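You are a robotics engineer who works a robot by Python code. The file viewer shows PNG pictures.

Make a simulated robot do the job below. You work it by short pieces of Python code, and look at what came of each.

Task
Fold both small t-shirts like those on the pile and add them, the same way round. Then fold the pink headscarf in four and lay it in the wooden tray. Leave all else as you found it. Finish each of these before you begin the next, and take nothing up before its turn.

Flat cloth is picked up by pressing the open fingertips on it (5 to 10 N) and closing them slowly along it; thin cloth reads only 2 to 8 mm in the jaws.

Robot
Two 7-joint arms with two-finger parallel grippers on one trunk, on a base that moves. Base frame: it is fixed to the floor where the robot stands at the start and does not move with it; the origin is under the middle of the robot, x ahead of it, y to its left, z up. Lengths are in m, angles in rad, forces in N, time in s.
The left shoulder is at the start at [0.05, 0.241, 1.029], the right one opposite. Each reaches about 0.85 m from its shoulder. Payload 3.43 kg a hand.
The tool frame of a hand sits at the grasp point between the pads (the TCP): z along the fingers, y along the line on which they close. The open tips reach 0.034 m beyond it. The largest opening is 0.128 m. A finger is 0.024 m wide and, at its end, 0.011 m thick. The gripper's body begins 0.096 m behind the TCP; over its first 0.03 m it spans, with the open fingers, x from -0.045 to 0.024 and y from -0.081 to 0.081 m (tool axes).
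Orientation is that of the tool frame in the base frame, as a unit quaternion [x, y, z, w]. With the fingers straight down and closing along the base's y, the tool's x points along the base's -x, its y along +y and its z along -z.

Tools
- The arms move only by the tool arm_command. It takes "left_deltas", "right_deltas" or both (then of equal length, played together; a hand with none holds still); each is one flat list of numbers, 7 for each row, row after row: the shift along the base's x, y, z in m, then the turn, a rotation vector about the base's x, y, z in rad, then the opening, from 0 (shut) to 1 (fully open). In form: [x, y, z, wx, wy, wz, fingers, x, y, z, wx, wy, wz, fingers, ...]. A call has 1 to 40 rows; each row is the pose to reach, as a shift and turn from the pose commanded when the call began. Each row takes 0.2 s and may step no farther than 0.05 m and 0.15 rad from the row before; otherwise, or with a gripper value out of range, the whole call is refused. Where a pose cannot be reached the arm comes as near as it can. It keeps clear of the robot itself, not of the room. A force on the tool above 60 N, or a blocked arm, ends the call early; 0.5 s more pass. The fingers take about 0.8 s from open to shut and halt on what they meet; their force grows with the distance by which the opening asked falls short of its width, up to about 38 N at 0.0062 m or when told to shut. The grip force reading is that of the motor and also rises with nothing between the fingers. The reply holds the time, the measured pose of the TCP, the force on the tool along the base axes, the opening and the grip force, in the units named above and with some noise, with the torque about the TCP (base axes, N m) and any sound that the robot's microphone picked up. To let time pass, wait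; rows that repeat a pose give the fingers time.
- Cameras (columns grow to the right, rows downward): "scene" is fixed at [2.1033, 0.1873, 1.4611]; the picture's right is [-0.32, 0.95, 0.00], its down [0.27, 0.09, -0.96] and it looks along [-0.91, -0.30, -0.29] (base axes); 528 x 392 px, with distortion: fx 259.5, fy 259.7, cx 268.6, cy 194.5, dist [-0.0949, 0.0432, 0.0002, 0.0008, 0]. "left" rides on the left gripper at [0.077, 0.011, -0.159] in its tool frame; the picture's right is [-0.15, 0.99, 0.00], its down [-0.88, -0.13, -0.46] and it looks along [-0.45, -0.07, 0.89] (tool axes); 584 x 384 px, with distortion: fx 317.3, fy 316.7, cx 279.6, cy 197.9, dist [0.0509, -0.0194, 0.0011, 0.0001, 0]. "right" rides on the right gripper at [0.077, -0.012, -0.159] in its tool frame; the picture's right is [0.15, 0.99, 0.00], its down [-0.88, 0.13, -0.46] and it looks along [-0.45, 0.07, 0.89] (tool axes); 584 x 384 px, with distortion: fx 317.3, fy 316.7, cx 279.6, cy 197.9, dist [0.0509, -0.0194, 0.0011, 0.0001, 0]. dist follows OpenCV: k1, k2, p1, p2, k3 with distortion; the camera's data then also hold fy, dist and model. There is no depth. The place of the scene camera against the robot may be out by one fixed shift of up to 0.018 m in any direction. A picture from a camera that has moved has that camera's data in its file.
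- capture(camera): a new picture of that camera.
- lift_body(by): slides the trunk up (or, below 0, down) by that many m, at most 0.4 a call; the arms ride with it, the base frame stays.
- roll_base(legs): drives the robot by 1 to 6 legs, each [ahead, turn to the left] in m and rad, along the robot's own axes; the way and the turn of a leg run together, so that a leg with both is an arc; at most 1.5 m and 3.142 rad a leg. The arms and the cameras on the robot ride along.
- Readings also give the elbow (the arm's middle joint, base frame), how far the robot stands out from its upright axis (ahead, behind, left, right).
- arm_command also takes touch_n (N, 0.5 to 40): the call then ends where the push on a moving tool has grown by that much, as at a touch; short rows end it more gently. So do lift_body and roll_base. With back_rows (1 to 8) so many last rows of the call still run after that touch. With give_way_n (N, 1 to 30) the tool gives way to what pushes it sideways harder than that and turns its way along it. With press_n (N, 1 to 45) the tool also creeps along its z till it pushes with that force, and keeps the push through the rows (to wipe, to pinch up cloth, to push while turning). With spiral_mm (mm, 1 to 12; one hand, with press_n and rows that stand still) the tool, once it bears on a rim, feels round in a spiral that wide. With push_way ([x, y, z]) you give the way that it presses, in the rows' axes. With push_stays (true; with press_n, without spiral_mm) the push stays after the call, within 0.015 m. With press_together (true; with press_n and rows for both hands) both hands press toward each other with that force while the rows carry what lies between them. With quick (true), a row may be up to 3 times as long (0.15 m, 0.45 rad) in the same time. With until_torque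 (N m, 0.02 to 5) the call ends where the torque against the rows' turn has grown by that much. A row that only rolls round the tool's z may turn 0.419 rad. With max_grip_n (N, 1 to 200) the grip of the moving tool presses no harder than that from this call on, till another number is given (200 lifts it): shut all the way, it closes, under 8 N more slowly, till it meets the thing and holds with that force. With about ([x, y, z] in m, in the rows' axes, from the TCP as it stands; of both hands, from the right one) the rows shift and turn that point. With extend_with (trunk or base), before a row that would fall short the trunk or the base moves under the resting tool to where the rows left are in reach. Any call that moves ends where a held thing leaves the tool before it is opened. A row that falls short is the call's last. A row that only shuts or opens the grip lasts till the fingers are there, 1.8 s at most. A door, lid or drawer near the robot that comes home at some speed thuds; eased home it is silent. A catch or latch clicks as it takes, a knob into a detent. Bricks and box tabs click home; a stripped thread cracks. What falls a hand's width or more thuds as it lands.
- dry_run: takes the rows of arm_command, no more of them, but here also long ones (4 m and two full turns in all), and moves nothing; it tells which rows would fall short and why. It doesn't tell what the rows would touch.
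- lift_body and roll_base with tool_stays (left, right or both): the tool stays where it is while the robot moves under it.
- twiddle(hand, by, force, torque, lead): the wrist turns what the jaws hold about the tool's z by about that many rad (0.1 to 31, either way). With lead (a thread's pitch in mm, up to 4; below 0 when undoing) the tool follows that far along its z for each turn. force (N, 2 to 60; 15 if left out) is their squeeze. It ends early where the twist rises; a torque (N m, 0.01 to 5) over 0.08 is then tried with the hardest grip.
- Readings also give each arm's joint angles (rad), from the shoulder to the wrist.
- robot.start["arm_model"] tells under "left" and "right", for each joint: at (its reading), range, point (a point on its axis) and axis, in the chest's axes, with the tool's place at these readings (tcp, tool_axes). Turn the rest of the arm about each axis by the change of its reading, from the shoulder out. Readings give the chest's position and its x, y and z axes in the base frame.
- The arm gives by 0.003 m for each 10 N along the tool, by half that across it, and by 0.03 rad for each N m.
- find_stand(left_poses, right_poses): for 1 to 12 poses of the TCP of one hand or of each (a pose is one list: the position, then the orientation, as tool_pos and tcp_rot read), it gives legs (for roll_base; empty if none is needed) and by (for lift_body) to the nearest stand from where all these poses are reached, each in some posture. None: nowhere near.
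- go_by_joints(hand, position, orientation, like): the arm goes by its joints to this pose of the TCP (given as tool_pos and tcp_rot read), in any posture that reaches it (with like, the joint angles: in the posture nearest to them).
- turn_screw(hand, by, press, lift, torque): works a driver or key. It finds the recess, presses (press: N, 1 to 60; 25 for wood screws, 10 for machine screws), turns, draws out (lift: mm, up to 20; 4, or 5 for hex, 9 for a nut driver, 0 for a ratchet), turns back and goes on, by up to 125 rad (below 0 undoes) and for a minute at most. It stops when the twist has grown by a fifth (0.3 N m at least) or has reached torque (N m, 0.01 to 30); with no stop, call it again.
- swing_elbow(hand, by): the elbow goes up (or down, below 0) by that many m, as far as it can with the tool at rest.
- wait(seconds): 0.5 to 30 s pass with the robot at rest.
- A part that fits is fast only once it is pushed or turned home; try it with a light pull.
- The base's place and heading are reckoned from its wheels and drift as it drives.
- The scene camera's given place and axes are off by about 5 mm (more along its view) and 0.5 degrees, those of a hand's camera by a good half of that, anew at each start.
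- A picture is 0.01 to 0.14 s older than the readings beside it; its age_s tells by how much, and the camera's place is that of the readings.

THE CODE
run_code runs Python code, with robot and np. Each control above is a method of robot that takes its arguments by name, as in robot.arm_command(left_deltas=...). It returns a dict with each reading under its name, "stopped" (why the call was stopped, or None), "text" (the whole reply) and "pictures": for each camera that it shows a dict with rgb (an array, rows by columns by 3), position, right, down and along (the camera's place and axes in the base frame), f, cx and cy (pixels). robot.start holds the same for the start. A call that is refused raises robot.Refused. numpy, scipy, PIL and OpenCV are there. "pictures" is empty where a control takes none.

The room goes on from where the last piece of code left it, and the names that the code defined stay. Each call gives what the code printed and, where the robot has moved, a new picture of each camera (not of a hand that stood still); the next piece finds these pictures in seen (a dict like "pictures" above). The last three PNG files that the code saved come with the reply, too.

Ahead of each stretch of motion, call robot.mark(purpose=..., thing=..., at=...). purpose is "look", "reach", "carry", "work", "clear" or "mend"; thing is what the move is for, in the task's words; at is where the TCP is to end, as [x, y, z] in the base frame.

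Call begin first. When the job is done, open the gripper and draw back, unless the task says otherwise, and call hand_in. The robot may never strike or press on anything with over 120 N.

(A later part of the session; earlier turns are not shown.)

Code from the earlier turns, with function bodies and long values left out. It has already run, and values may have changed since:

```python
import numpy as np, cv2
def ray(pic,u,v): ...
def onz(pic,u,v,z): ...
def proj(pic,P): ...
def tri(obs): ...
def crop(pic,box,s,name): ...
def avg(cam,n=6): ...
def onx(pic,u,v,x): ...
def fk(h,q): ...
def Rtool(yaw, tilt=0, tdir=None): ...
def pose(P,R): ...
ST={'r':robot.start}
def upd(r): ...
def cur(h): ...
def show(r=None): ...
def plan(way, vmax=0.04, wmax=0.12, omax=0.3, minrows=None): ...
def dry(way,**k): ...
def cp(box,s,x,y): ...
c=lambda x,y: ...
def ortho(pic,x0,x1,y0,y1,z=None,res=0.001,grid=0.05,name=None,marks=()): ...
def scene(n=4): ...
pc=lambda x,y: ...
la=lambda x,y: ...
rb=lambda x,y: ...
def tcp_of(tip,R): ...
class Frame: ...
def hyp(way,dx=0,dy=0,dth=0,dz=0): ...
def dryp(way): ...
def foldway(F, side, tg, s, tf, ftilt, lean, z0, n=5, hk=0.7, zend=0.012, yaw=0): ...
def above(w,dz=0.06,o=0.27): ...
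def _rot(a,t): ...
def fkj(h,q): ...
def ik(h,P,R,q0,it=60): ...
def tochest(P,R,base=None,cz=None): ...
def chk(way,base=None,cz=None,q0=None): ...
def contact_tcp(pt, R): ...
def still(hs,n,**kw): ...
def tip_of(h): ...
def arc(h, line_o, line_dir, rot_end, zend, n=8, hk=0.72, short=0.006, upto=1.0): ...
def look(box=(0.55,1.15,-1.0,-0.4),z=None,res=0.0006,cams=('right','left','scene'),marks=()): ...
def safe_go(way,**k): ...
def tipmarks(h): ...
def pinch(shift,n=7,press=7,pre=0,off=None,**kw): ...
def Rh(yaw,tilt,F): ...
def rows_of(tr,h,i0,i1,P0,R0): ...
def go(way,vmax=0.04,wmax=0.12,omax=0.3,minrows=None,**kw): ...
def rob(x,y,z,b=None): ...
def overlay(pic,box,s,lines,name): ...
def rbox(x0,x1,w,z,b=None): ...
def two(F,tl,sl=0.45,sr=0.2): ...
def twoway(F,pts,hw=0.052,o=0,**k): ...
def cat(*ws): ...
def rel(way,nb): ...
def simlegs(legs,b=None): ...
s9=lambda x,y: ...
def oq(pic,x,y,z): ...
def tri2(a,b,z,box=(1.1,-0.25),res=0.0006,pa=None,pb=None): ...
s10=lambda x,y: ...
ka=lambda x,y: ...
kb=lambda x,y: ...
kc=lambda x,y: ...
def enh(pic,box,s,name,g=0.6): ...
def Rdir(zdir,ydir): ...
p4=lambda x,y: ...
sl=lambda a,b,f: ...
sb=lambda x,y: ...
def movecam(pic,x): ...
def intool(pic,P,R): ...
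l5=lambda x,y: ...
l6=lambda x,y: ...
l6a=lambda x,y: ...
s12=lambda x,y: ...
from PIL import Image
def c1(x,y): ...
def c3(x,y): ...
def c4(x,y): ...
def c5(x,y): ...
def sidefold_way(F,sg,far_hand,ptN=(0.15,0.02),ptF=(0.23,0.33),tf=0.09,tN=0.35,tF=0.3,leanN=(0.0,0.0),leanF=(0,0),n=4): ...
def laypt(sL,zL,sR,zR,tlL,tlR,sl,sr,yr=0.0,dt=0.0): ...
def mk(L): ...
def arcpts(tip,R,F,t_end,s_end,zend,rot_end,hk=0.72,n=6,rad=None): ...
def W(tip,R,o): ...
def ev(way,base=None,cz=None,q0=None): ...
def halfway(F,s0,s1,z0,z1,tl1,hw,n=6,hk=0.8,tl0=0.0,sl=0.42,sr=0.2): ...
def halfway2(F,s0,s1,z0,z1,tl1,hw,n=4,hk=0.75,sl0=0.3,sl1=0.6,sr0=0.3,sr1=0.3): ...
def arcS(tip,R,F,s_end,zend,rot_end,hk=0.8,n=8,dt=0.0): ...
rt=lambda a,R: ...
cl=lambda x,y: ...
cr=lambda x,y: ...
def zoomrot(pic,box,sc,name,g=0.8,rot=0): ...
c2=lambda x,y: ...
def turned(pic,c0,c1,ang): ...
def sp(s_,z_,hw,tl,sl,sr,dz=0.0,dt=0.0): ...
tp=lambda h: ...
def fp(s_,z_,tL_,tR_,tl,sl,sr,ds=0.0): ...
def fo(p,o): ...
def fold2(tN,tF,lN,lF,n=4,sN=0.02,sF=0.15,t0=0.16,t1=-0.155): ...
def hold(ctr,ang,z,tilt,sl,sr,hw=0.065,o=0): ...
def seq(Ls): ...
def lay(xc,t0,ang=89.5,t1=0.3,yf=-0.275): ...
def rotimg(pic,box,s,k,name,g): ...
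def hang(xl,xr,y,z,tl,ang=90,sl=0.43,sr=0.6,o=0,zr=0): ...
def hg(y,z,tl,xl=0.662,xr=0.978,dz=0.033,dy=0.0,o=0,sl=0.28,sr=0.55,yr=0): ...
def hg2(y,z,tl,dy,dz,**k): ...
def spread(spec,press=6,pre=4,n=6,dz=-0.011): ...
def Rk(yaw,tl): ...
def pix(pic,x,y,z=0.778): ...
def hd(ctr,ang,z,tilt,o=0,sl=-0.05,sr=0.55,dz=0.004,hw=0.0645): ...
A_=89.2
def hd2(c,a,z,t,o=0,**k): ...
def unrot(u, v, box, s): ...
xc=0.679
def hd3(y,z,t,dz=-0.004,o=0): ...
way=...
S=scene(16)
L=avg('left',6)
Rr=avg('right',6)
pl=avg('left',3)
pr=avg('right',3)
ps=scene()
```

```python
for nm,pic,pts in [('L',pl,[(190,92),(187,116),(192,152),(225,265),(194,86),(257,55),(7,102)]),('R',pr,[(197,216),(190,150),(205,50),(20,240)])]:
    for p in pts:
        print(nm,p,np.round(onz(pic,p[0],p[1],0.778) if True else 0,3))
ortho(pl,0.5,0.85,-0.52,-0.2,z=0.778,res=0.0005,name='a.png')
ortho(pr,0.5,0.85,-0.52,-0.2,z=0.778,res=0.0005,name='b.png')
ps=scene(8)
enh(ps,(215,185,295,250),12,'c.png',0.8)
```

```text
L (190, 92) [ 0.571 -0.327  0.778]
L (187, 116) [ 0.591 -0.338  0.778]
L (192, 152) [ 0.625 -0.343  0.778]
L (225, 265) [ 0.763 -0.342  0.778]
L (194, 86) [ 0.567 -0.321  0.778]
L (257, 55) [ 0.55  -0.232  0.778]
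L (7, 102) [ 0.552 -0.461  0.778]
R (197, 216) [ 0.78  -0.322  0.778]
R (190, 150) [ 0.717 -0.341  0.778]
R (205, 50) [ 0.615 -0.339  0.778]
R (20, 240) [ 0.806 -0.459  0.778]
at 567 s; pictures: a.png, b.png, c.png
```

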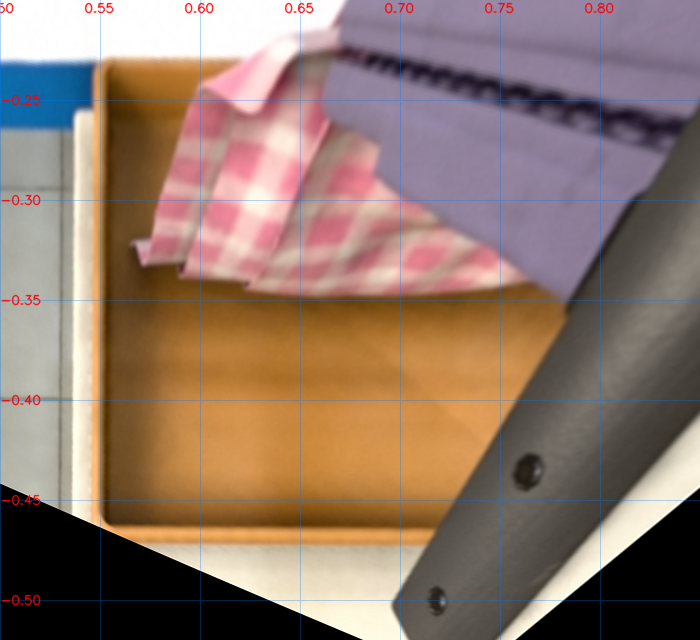

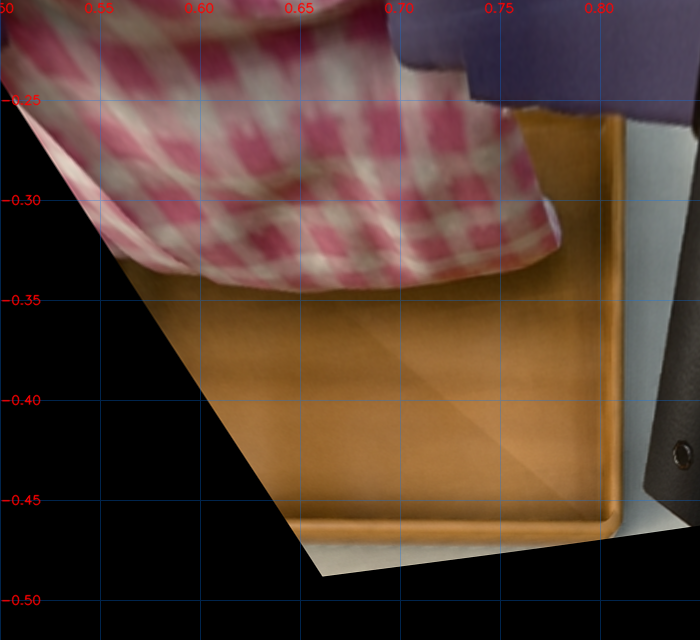

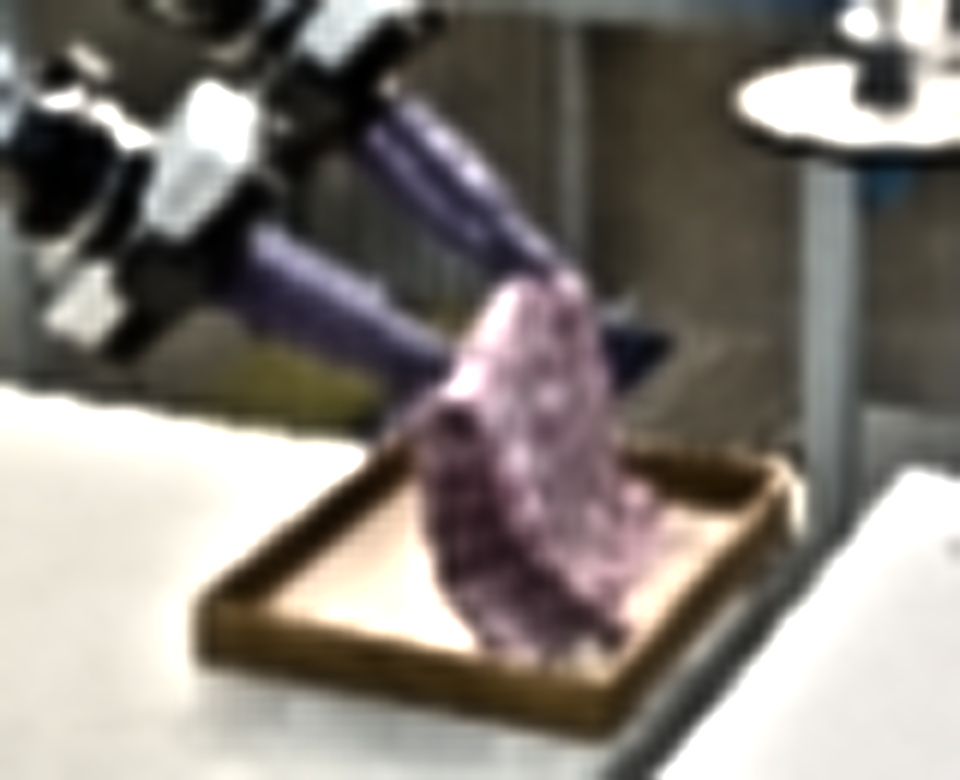

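```python
def sp(u,v): return (215+(u+0.5)/12-0.5,185+(v+0.5)/12-0.5)
for nm,p,z in [('rim near-cam far',(608,690),0.801),('rim near-cam near',(200,612),0.801),('rim x-min far',(785,462),0.801),('hem x-max',(630,637),0.78),('hem x-min',(662,515),0.78),('hem belly',(490,655),0.78)]:
    print(nm,np.round(onz(ps,*sp(*p),z),3))
for P in [(0.81,-0.25,0.801),(0.81,-0.479,0.801),(0.548,-0.25,0.801),tip_of('left'),tip_of('right')]:
    u,v=proj(ps,P)[0]; print(np.round(P,3),round((u-215+0.5)*12),round((v-185+0.5)*12))
print(tip_of('left'),tip_of('right'))
# rim from hand cams
for nm,pic,pts in [('L',pl,[(257,55),(3,99),(7,104),(95,303)]),('R',pr,[(20,240),(15,245),(48,0),(238,242)])]:
    for p in pts:
        print(nm,p,np.round(onz(pic,p[0],p[1],0.801),3))
```

```text
rim near-cam far [ 0.833 -0.229  0.801]
rim near-cam near [ 0.824 -0.441  0.801]
rim x-min far [ 0.553 -0.232  0.801]
hem x-max [ 0.738 -0.253  0.78 ]
hem x-min [ 0.596 -0.287  0.78 ]
hem belly [ 0.779 -0.309  0.78 ]
[ 0.81  -0.25   0.801] 583 662
[ 0.81  -0.479  0.801] 144 589
[ 0.548 -0.25   0.801] 757 455
[ 0.618 -0.365  0.915] 507 272
[ 0.74  -0.366  0.911] 409 358
[ 0.6182 -0.3648  0.9147] [ 0.7397 -0.3664  0.9109]
L (257, 55) [ 0.55  -0.254  0.801]
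L (3, 99) [ 0.55  -0.465  0.801]
L (7, 104) [ 0.553 -0.465  0.801]
L (95, 303) [ 0.702 -0.473  0.801]
R (20, 240) [ 0.803 -0.465  0.801]
R (15, 245) [ 0.806 -0.467  0.801]
R (48, 0) [ 0.658 -0.471  0.801]
R (238, 242) [ 0.803 -0.282  0.801]
at 567 s; pictures: none, as the robot has not moved
```

```python
for nm,p,z in [('rim near-cam far',(608,690),0.801),('rim near-cam near',(200,612),0.801),('rim x-min far',(785,462),0.801),('hem x-max',(630,637),0.78),('hem x-max',(630,637),0.79),('hem x-min',(662,515),0.78),('hem x-min b',(645,490),0.78),('hem belly',(490,655),0.78),('hem low',(545,665),0.78)]:
    print(nm,np.round(onz(ps,*sp(p[0]-25,p[1]-28),z),3))
ps=scene(16)
im=ps['rgb'][205:248,240:285]; im=cv2.resize(im,None,fx=22,fy=22,interpolation=cv2.INTER_LANCZOS4); Image.fromarray(im).save('a.png')
rotimg(pl,(160,40,310,280),5,1,'b.png',0.8)
rotimg(pr,(160,0,330,250),5,1,'c.png',0.8)
```

```text
rim near-cam far [ 0.81  -0.25   0.801]
rim near-cam near [ 0.8   -0.467  0.801]
rim x-min far [ 0.52  -0.257  0.801]
hem x-max [ 0.713 -0.275  0.78 ]
hem x-max [ 0.733 -0.268  0.79 ]
hem x-min [ 0.566 -0.312  0.78 ]
hem x-min b [ 0.536 -0.333  0.78 ]
hem belly [ 0.755 -0.333  0.78 ]
hem low [ 0.756 -0.303  0.78 ]
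at 567 s; pictures: a.png, b.png, c.png
```

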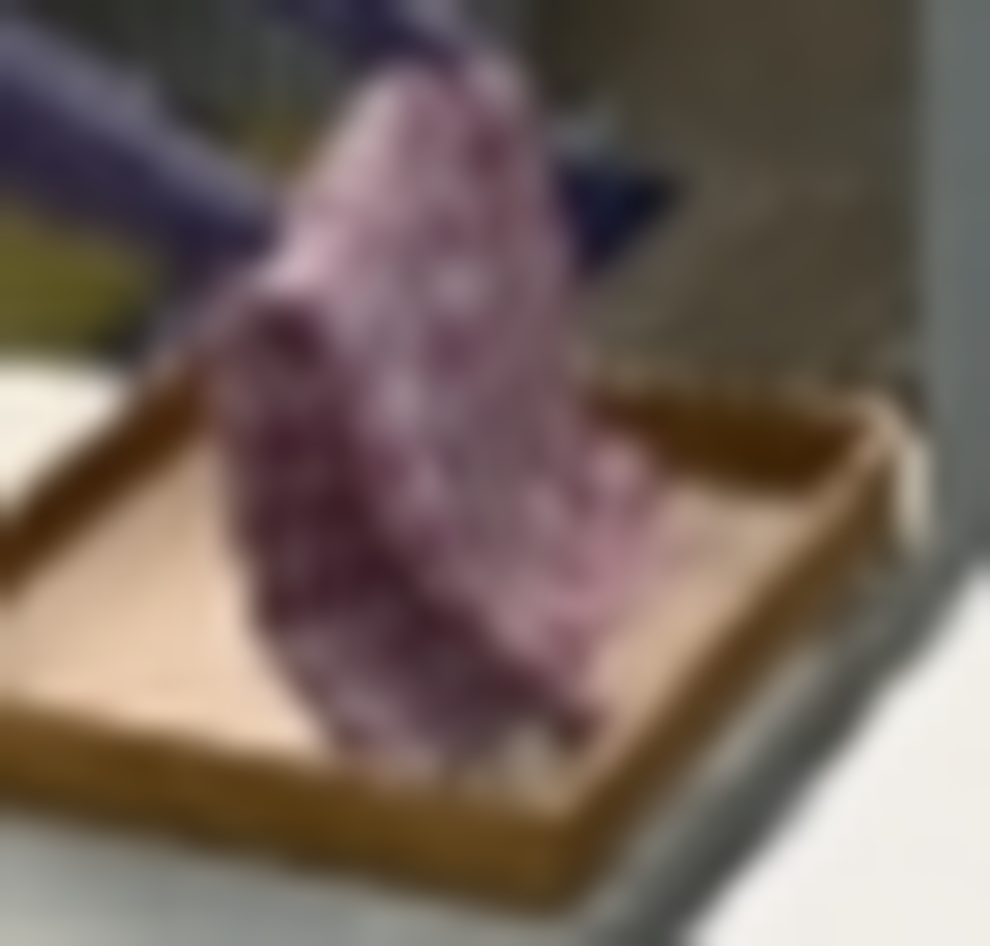

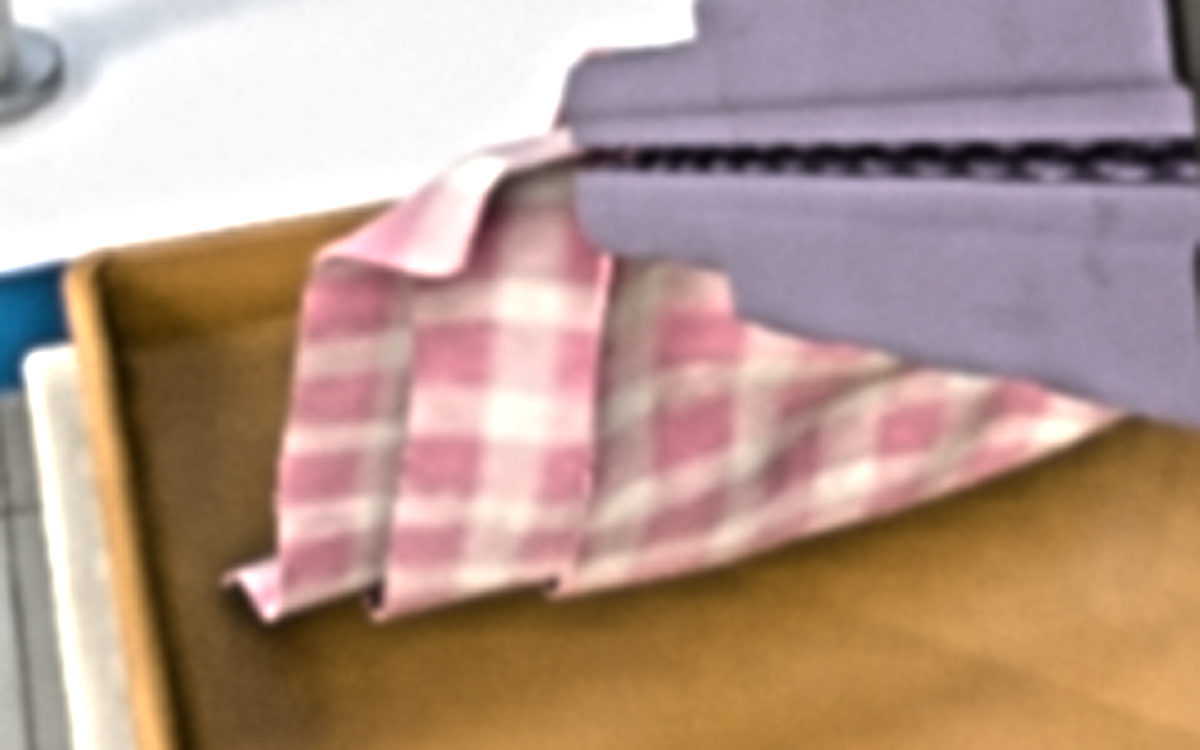

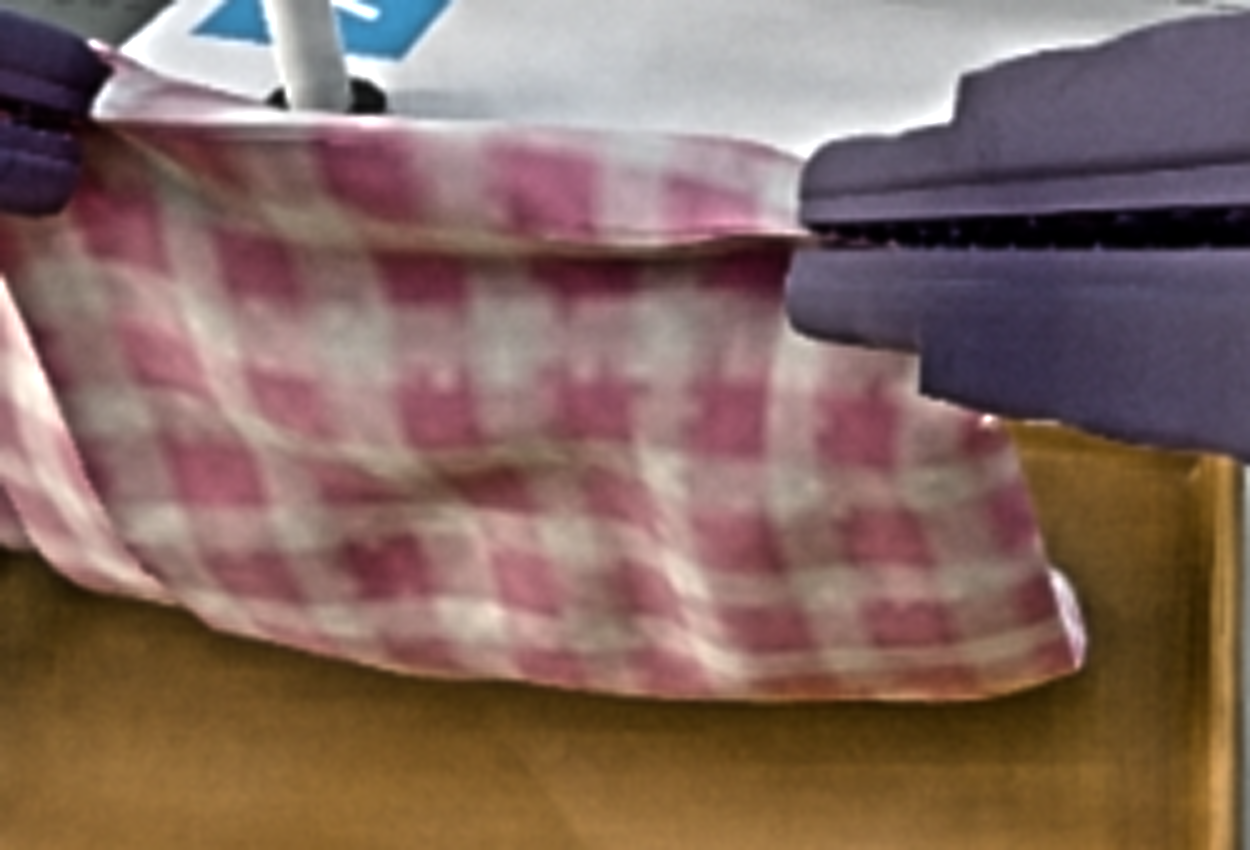

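```python
way=seq([hd3(-0.366,0.888,0.85),hd3(-0.378,0.855,0.84),hd3(-0.405,0.825,0.8)])
r=dry(way,vmax=0.012); print(r['text'][:400])
if 'every row is in reach' in r['text']:
    robot.mark(purpose='carry',thing='pink headscarf into the wooden tray',at=list(map(float,way['right'][-1][0])))
    go(way,vmax=0.012); show()
    o=look((0.5,0.85,-0.52,-0.2),z=0.78,res=0.0005)
    ps=o['scene']; im=ps['rgb'][200:250,222:285]; Image.fromarray(cv2.resize(im,None,fx=16,fy=16,interpolation=cv2.INTER_LANCZOS4)).save('c.png')
```

```text
9 rows: every row is in reach
every row is in reach
t 569.4 stopped None base [0.8706, -1.1137, 1.667] chest z 1.095
  left [0.6198, -0.4284, 0.8485] F [0.8, 0.2, 1.6] open 0.0018 grip 37.5 elb [0.461, -0.828, 1.106] q [1.637, 0.52, -1.951, 1.354, -2.222, 0.777, 2.731]
  right [0.7566, -0.4264, 0.8413] F [-3.3, 0.4, -2.4] open 0.0018 grip 38.1 elb [1.121, -0.739, 1.042] q [1.405, 0.213, -1.684, 1.141, -2.243, 0.536, -0.372]
at 569 s; pictures: scene, right, left, a.png, b.png, c.png
```

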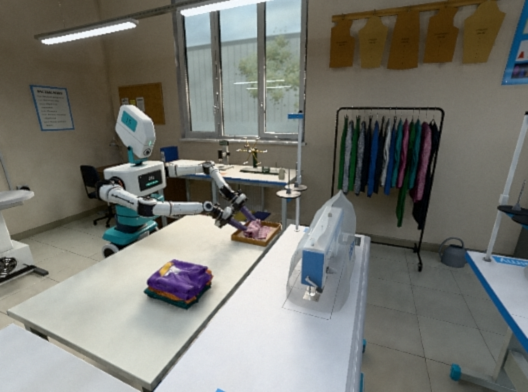

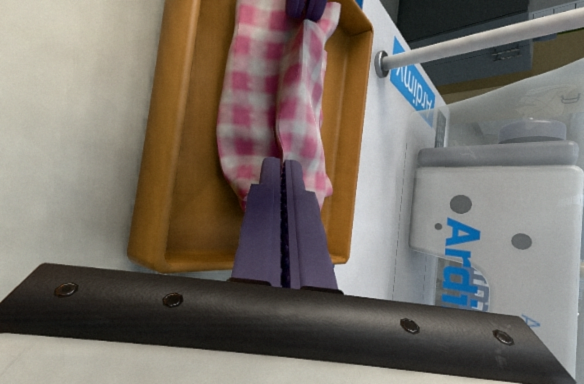

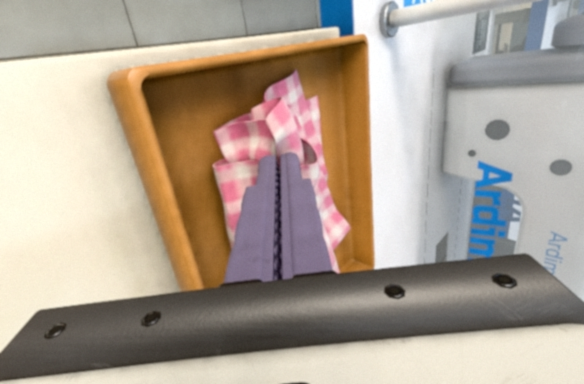

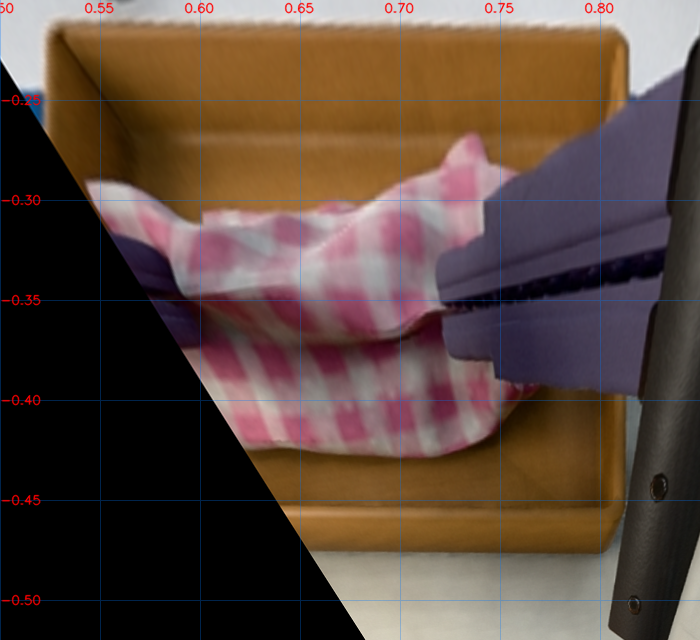

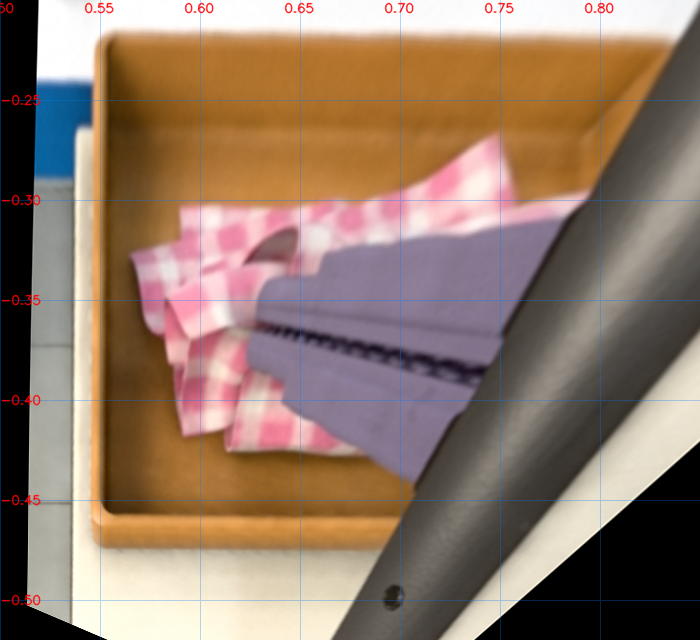

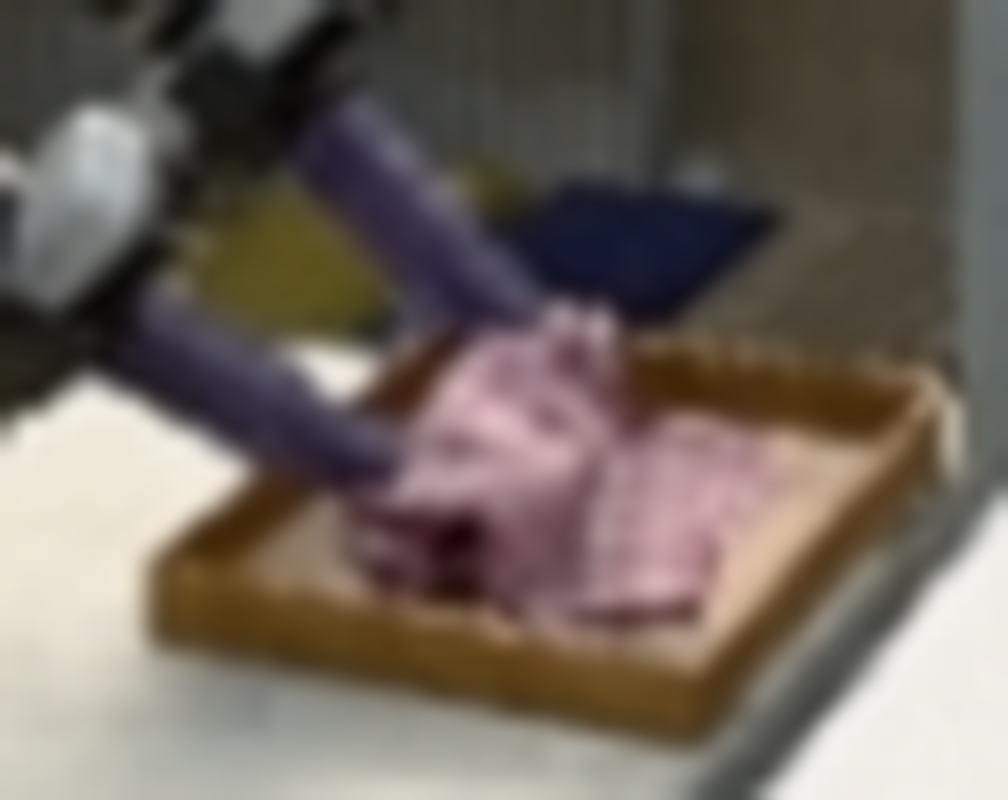

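```python
pl=avg('left',6); pr=avg('right',6)
rotimg(pl,(195,50,375,290),5,1,'a.png',0.9)
rotimg(pr,(195,0,375,240),5,1,'b.png',0.8)
print(pl['position'],pr['position'])
```

```text
[ 0.5494 -0.5361  0.971 ] [ 0.7725 -0.5615  0.9553]
at 569 s; pictures: a.png, b.png
```

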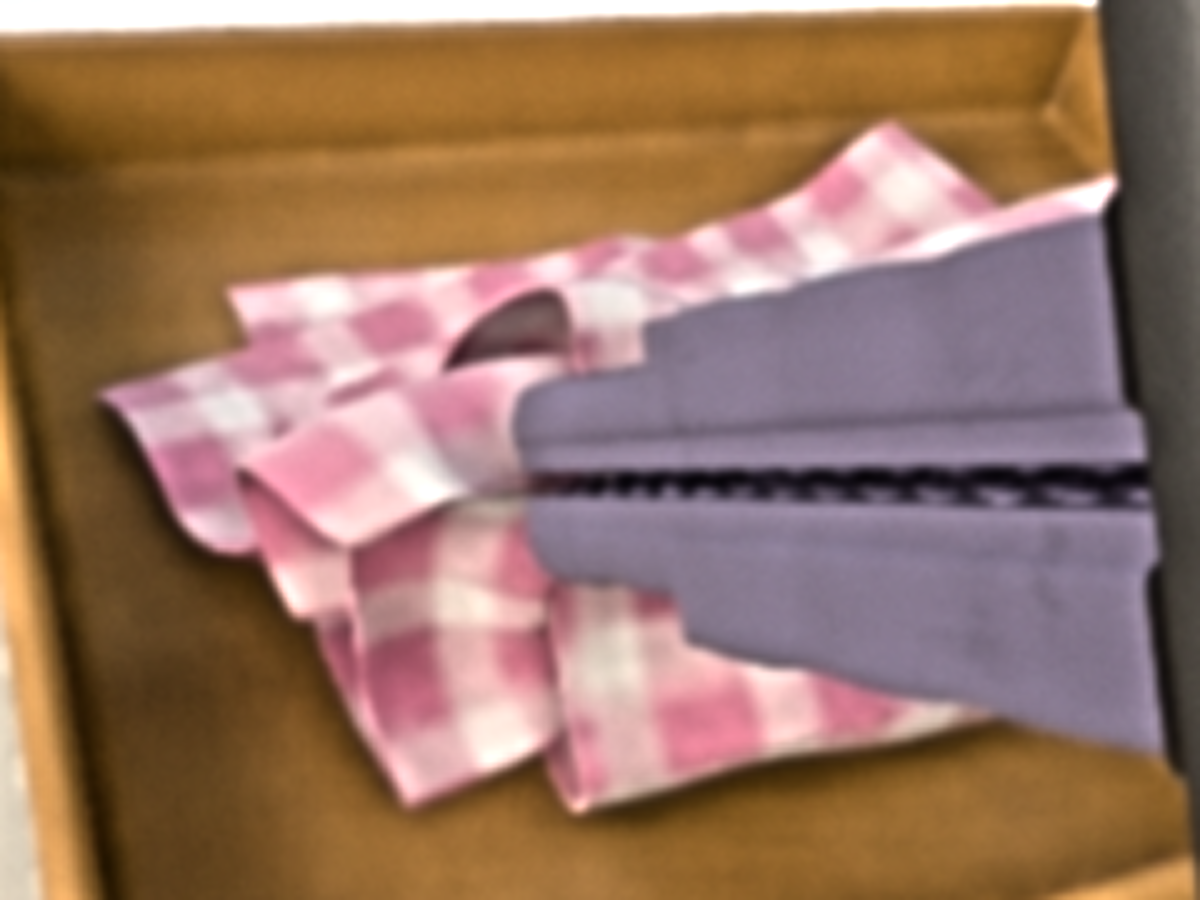

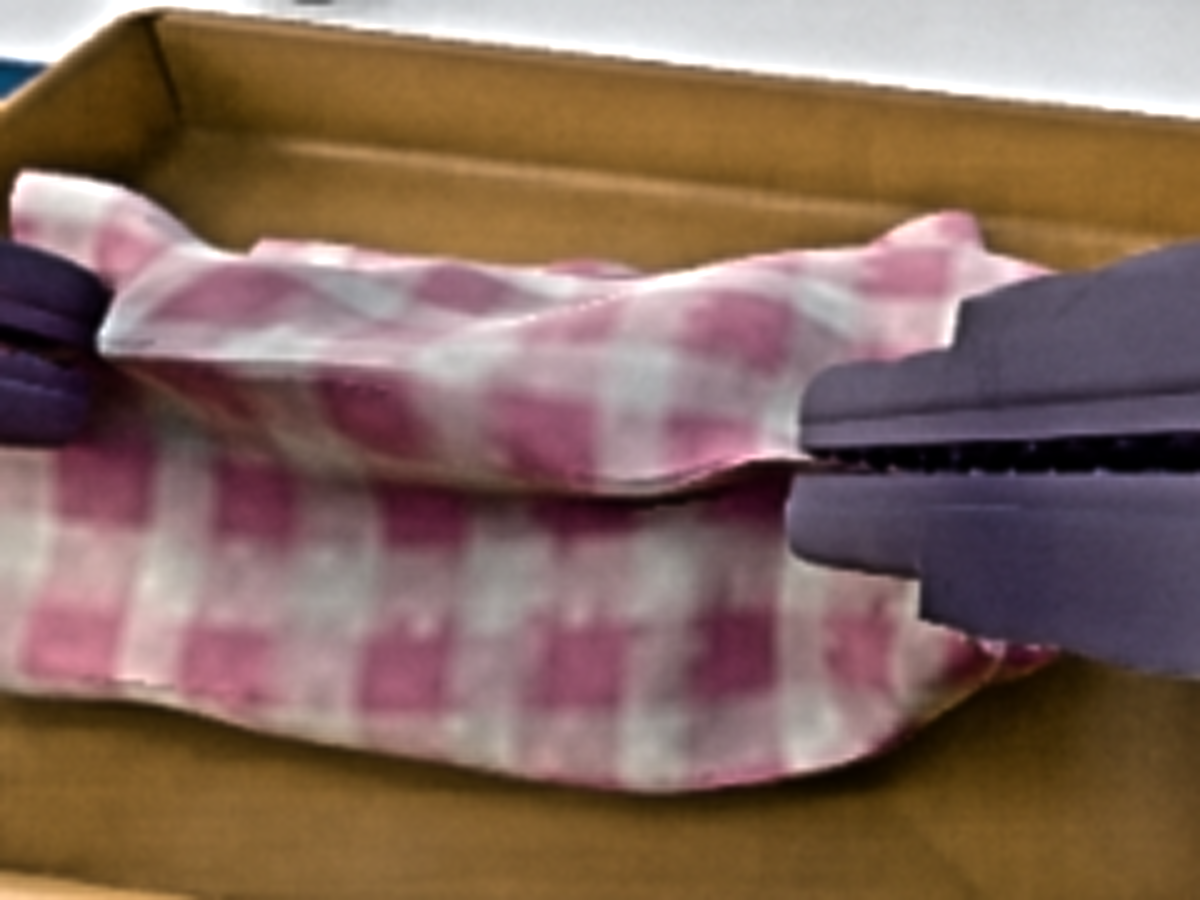

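```python
try:
    print('pole base',tri([(pl,386,20),(pr,381,63)]))
except Exception as e: print(e)
# tray far-left corner rim + floor
for nm,a,b in [('far xmin rim',(366,37),(371,31)),('far xmax rim',None,None)]:
    pass
for z in (0.776,0.801):
    print(z,'L far rim',np.round(onz(pl,367,60,z),3),np.round(onz(pl,373,250,z),3),'L wall base',np.round(onz(pl,339,62,z),3),np.round(onz(pl,352,255,z),3))
    print(z,'R far rim',np.round(onz(pr,373,32,z),3),np.round(onz(pr,351,240,z),3),'R wall base',np.round(onz(pr,349,36,z),3),np.round(onz(pr,329,230,z),3))
    print(z,'L near rim in/out',np.round(onz(pl,143,82,z),3),np.round(onz(pl,125,82,z),3),np.round(onz(pl,110,82,z),3),'R near rim',np.round(onz(pr,160,262,z),3),np.round(onz(pr,128,252,z),3))
ps=scene(8)
for y in (-0.2,-0.24):
    print(y,proj(ps,[0.62,y,1.0]),proj(ps,[0.74,y,1.0]))
enh(ps,(225,150,325,250),9,'a.png',0.8)
enh(pl,(90,0,420,310),3,'b.png',0.8)
enh(pr,(110,0,420,290),3,'c.png',0.8)
```

```text
pole base (array([ 0.5374, -0.1503,  0.766 ]), [array([ 0.7, -0. ]), array([-0.6, -0.1])])
0.776 L far rim [ 0.572 -0.211  0.776] [ 0.813 -0.213  0.776] L wall base [ 0.568 -0.261  0.776] [ 0.792 -0.262  0.776]
0.776 R far rim [ 0.524 -0.203  0.776] [ 0.787 -0.204  0.776] R wall base [ 0.559 -0.26   0.776] [ 0.778 -0.258  0.776]
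0.776 L near rim in/out [ 0.554 -0.453  0.776] [ 0.552 -0.463  0.776] [ 0.551 -0.47   0.776] R near rim [ 0.807 -0.454  0.776] [ 0.8   -0.474  0.776]
0.801 L far rim [ 0.569 -0.253  0.801] [ 0.779 -0.255  0.801] L wall base [ 0.565 -0.296  0.801] [ 0.761 -0.297  0.801]
0.801 R far rim [ 0.559 -0.253  0.801] [ 0.785 -0.254  0.801] R wall base [ 0.589 -0.302  0.801] [ 0.777 -0.301  0.801]
0.801 L near rim in/out [ 0.553 -0.464  0.801] [ 0.552 -0.472  0.801] [ 0.551 -0.479  0.801] R near rim [ 0.802 -0.469  0.801] [ 0.796 -0.486  0.801]
-0.2 [[282.2313 196.7724]] [[275.8722 202.8532]]
-0.24 [[275.8048 196.1063]] [[269.0186 202.0822]]
at 569 s; pictures: a.png, b.png, c.png
```

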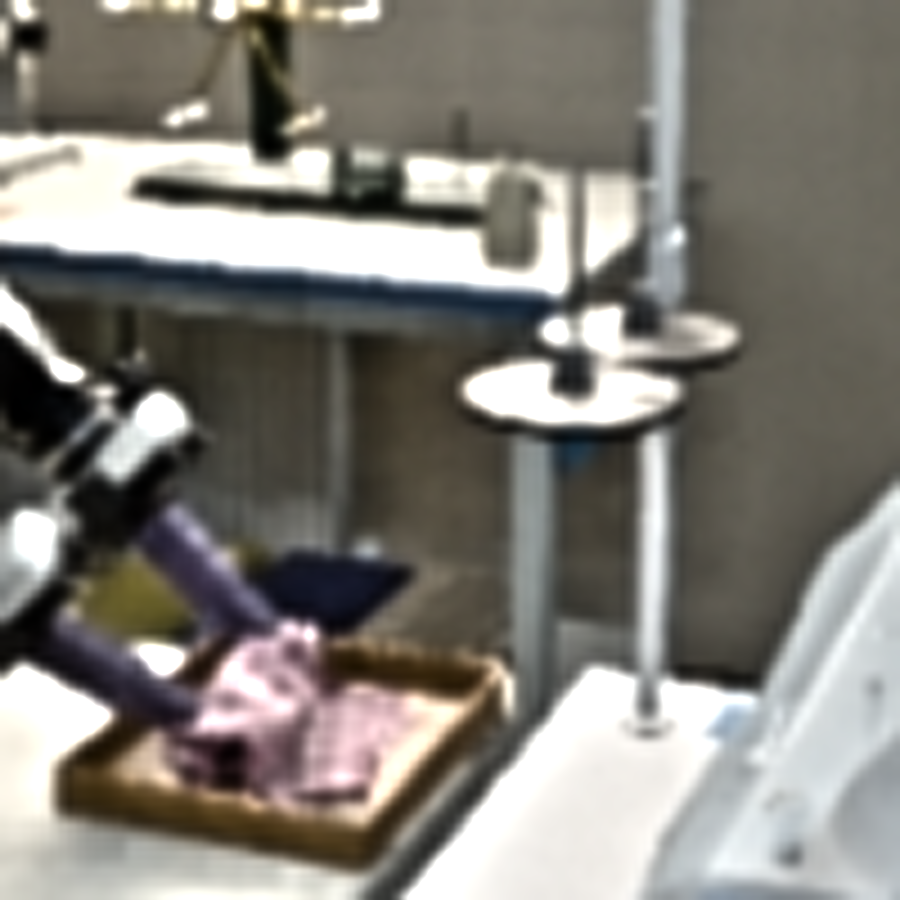

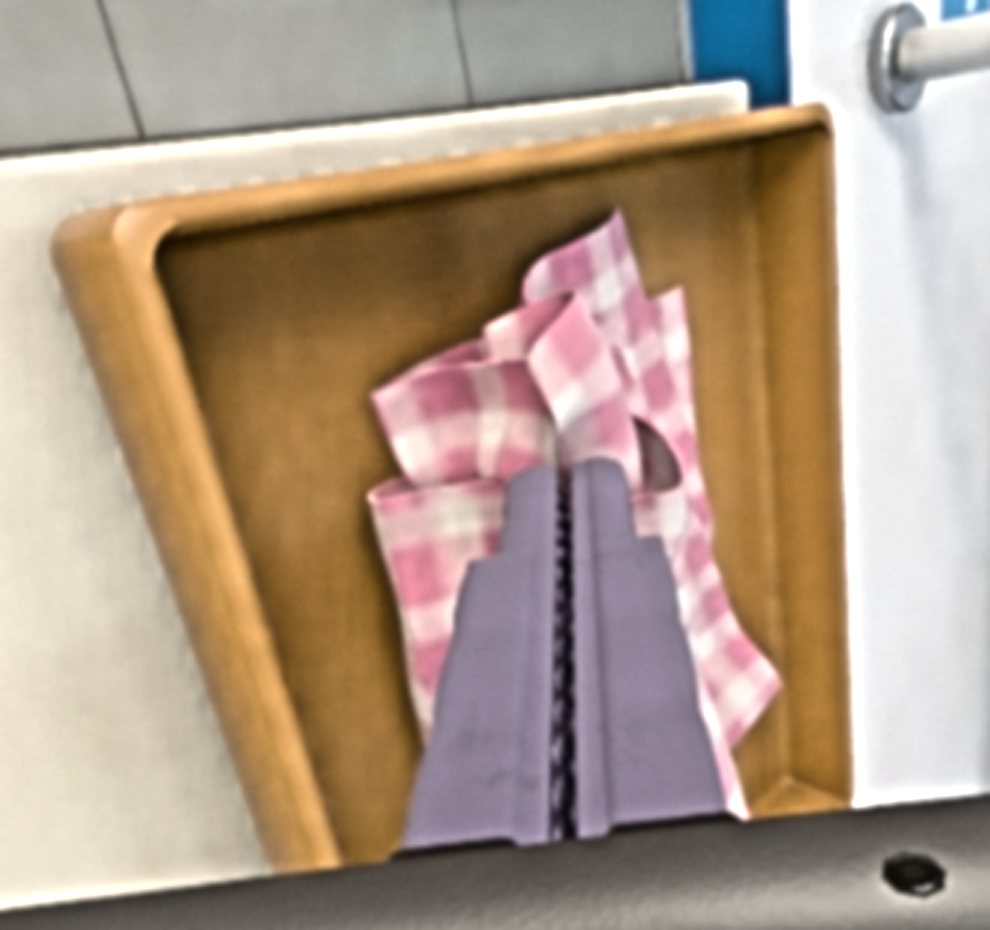

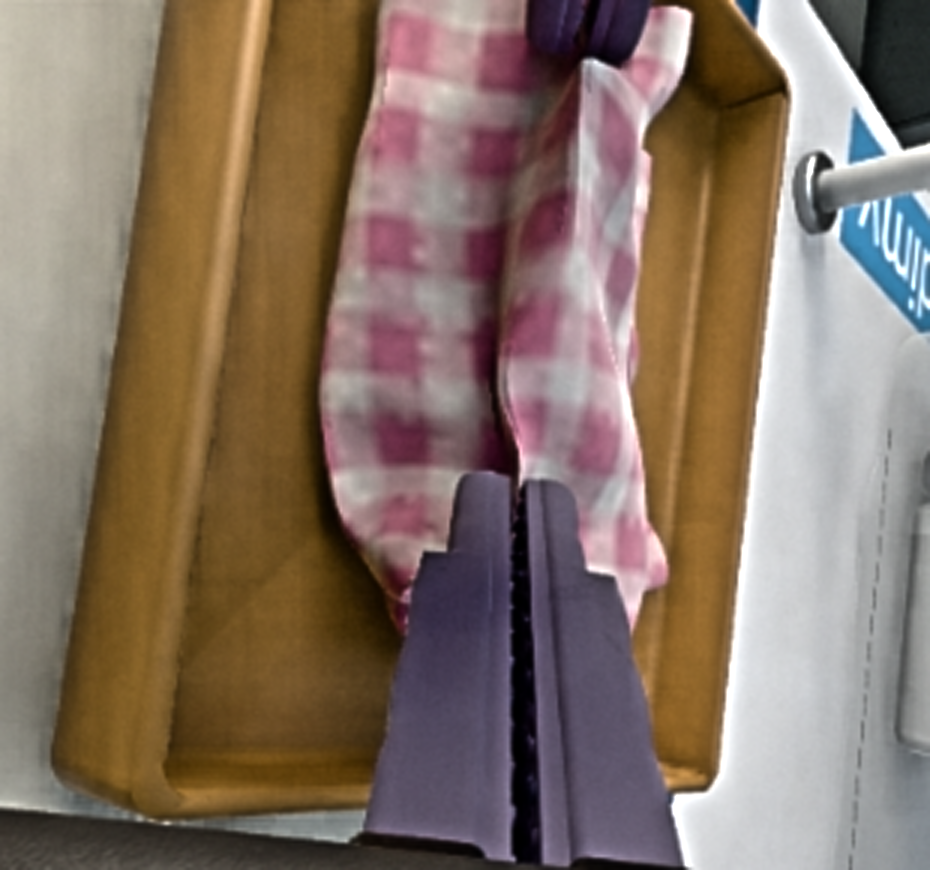

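```python
def s9(u,v): return (225+(u+0.5)/9-0.5-2.0,150+(v+0.5)/9-0.5-2.2)
print('pole base scene',np.round(onz(ps,*s9(648,725),0.766),3))
for zd in (1.0,1.02,1.04,1.06):
    a=onz(ps,*s9(572,395),zd); b=onz(ps,*s9(640,337),zd); l=onz(ps,*s9(460,393),zd); r_=onz(ps,*s9(686,397),zd)
    print(zd,'near',np.round(a,3),'far',np.round(b,3),'mid',np.round((a+b)/2,3),'rad',round(np.linalg.norm(l-r_)/2,3))
# earlier right picture (t=567): rebuild its camera
H=hd3(-0.365,0.915,0.85); P,R,_=H['right']; P0,R0=cur('right')
old=dict(pr)
dR=R*R0.inv()
old['position']=P+dR.apply(np.array(pr['position'])-P0)
for k in ('right','down','along'): old[k]=dR.apply(pr[k])
print(P,old['position'])
for nm,p,q in [('near disc hub underside',(553,245),(572,440)),('bar end',(530,252),(572,470))]:
    print(nm,tri([(old,*p),(ps,*s9(*q))]))
for zd in (1.0,1.02,1.04):
    print(zd,np.round(onz(old,565,180,zd),3),np.round(onz(old,575,318,zd),3))
```

```text
pole base scene [ 0.519 -0.144  0.766]
1.0 near [ 0.498 -0.211  1.   ] far [ 0.323 -0.207  1.   ] mid [ 0.411 -0.209  1.   ] rad 0.08
1.02 near [ 0.565 -0.192  1.02 ] far [ 0.399 -0.188  1.02 ] mid [ 0.482 -0.19   1.02 ] rad 0.076
1.04 near [ 0.633 -0.173  1.04 ] far [ 0.474 -0.169  1.04 ] mid [ 0.553 -0.171  1.04 ] rad 0.073
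1.06 near [ 0.7   -0.154  1.06 ] far [ 0.549 -0.15   1.06 ] mid [ 0.625 -0.152  1.06 ] rad 0.069
[ 0.757  -0.3879  0.9301] [ 0.7731 -0.5277  1.0382]
near disc hub underside (array([ 0.7667, -0.1348,  1.0551]), [array([-3.7,  0.4]), array([ 0. , -0.5])])
bar end (array([ 0.7757, -0.1317,  1.0395]), [array([-3.1,  0.4]), array([ 0. , -0.4])])
1.0 [ 0.877 -1.13   1.   ] [ 0.716 -0.945  1.   ]
1.02 [ 0.823 -0.815  1.02 ] [ 0.746 -0.727  1.02 ]
1.04 [ 0.768 -0.5    1.04 ] [ 0.776 -0.508  1.04 ]
at 569 s; pictures: none, as the robot has not moved
```

```python
xc=0.683
for end in [(-0.25,1.0,0.95),(-0.25,1.0,1.05),(-0.24,1.0,1.1),(-0.26,1.0,1.0)]:
    way=seq([hd3(-0.392,0.87,0.85),hd3(-0.36,0.93,0.9),hd3(-0.32,0.982,0.95),hd3(-0.285,1.0,(0.95+end[2])/2),hd3(*end)])
    r=dry(way,vmax=0.018); print(end, r['text'][:600])
```

```text
14 rows: left hand would fall short: row 14 (row 14: the arm is stretched; short by 0.015 m and 0.0 rad; no clear posture reaches the last pose from here; it does with the base 0.1 m ahead and 0.0 to the left; with extend_with the robot looks for a place from which the rows are in reach)
right hand would fall short: row 13, 14 (row 13: the arm is stretched; short by 0.018 m and 0.0 rad; no clear posture reaches the last pose from here; it does with the base 0.1 m ahead and 0.0 to the left; with extend_with the robot looks for a place from which the rows are in reach)
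(-0.25, 1.0, 0.95) left hand would fall short: row 14 (row 14: the arm is stretched; short by 0.015 m and 0.0 rad; no clear posture reaches the last pose from here; it does with the base 0.1 m ahead and 0.0 to the left; with extend_with the robot looks for a place from which the rows are in reach)
right hand would fall short: row 13, 14 (row 13: the arm is stretched; short by 0.018 m and 0.0 rad; no clear posture reaches the last pose from here; it does with the base 0.1 m ahead and 0.0 to the left; with extend_with the robot looks for a place from which the rows are in reach)
14 rows: right hand would fall short: row 13, 14 (row 13: the arm is stretched; short by 0.01 m and 0.017 rad; no clear posture reaches the last pose from here; it does with the base 0.1 m ahead and 0.0 to the left; with extend_with the robot looks for a place from which the rows are in reach)
(-0.25, 1.0, 1.05) right hand would fall short: row 13, 14 (row 13: the arm is stretched; short by 0.01 m and 0.017 rad; no clear posture reaches the last pose from here; it does with the base 0.1 m ahead and 0.0 to the left; with extend_with the robot looks for a place from which the rows are in reach)
15 rows: right hand would fall short: row 14, 15 (row 14: the arm is stretched; short by 0.015 m and 0.017 rad; no clear posture reaches the last pose from here; it does with the base 0.1 m ahead and 0.0 to the left; with extend_with the robot looks for a place from which the rows are in reach)
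(-0.24, 1.0, 1.1) right hand would fall short: row 14, 15 (row 14: the arm is stretched; short by 0.015 m and 0.017 rad; no clear posture reaches the last pose from here; it does with the base 0.1 m ahead and 0.0 to the left; with extend_with the robot looks for a place from which the rows are in reach)
14 rows: right hand would fall short: row 13, 14 (row 13: the arm is stretched; short by 0.005 m and 0.0 rad; no clear posture reaches the last pose from here; it does with the base 0.1 m ahead and 0.0 to the left; with extend_with the robot looks for a place from which the rows are in reach)
(-0.26, 1.0, 1.0) right hand would fall short: row 13, 14 (row 13: the arm is stretched; short by 0.005 m and 0.0 rad; no clear posture reaches the last pose from here; it does with the base 0.1 m ahead and 0.0 to the left; with extend_with the robot looks for a place from which the rows are in reach)
at 569 s; pictures: scene
```

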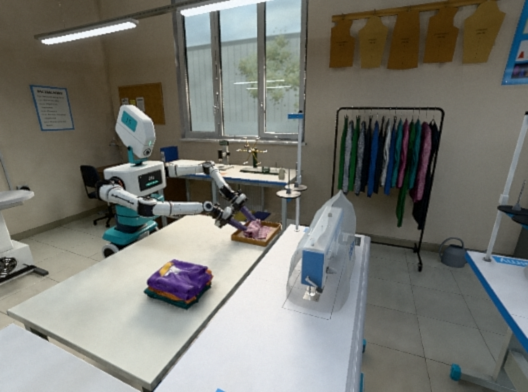

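```python
import io,contextlib
for end in [(-0.265,1.0,1.1),(-0.26,1.0,1.1),(-0.26,1.0,1.2),(-0.255,1.0,1.2),(-0.255,1.0,1.3),(-0.25,1.0,1.3),(-0.26,0.99,1.25)]:
    way=seq([hd3(-0.392,0.87,0.85),hd3(-0.36,0.93,0.92),hd3(-0.32,0.982,(0.92+end[2])/2),hd3(-0.285,end[1],end[2]-0.05),hd3(*end)])
    with contextlib.redirect_stdout(io.StringIO()): r=dry(way,vmax=0.018)
    print(end, r['text'][:130])
```

```text
(-0.265, 1.0, 1.1) every row is in reach
(-0.26, 1.0, 1.1) right hand would fall short: row 14 (row 14: the arm is stretched; short by 0.009 m and 0.017 rad; no clear posture reaches the la
(-0.26, 1.0, 1.2) every row is in reach
(-0.255, 1.0, 1.2) right hand would fall short: row 14 (row 14: the arm is stretched; short by 0.004 m and 0.0 rad; no clear posture reaches the last
(-0.255, 1.0, 1.3) every row is in reach
(-0.25, 1.0, 1.3) every row is in reach
(-0.26, 0.99, 1.25) every row is in reach
at 569 s; pictures: scene
```

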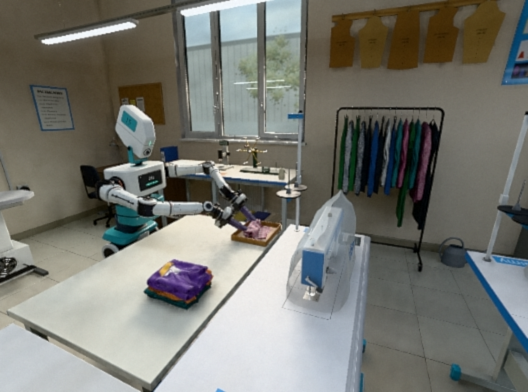

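```python
way=seq([hd3(-0.392,0.87,0.85),hd3(-0.36,0.93,0.95),hd3(-0.322,0.982,1.08),hd3(-0.285,1.0,1.2),hd3(-0.252,1.0,1.3)])
r=dry(way,vmax=0.018)
if 'every row is in reach' in r['text']:
    robot.mark(purpose='mend',thing='pink headscarf: lift it to lay it nearer the far wall of the tray',at=list(map(float,way['right'][-1][0])))
    go(way,vmax=0.018); show()
    ps=scene(8); enh(ps,(225,170,305,250),11,'a.png',0.8)
    pl=avg('left',3); pr=avg('right',3)
    rotimg(pl,(0,0,400,384),2,1,'b.png',0.9); rotimg(pr,(0,0,400,384),2,1,'c.png',0.8)
```

```text
14 rows: every row is in reach
t 573.6 stopped None base [0.8707, -1.1137, 1.667] chest z 1.0955
  left [0.6241, -0.2837, 1.009] F [2.7, -1.0, 2.2] open 0.0018 grip 37.9 elb [0.535, -0.794, 1.103] q [1.609, 0.26, -1.787, 0.77, -2.594, 0.454, 2.841]
  right [0.7617, -0.2812, 1.003] F [-2.8, 0.1, -2.0] open 0.0018 grip 38.3 elb [0.999, -0.753, 1.073] q [1.47, -0.192, -1.155, 0.182, -1.564, 0.236, -1.887]
at 574 s; pictures: scene, right, left, a.png, b.png, c.png
```

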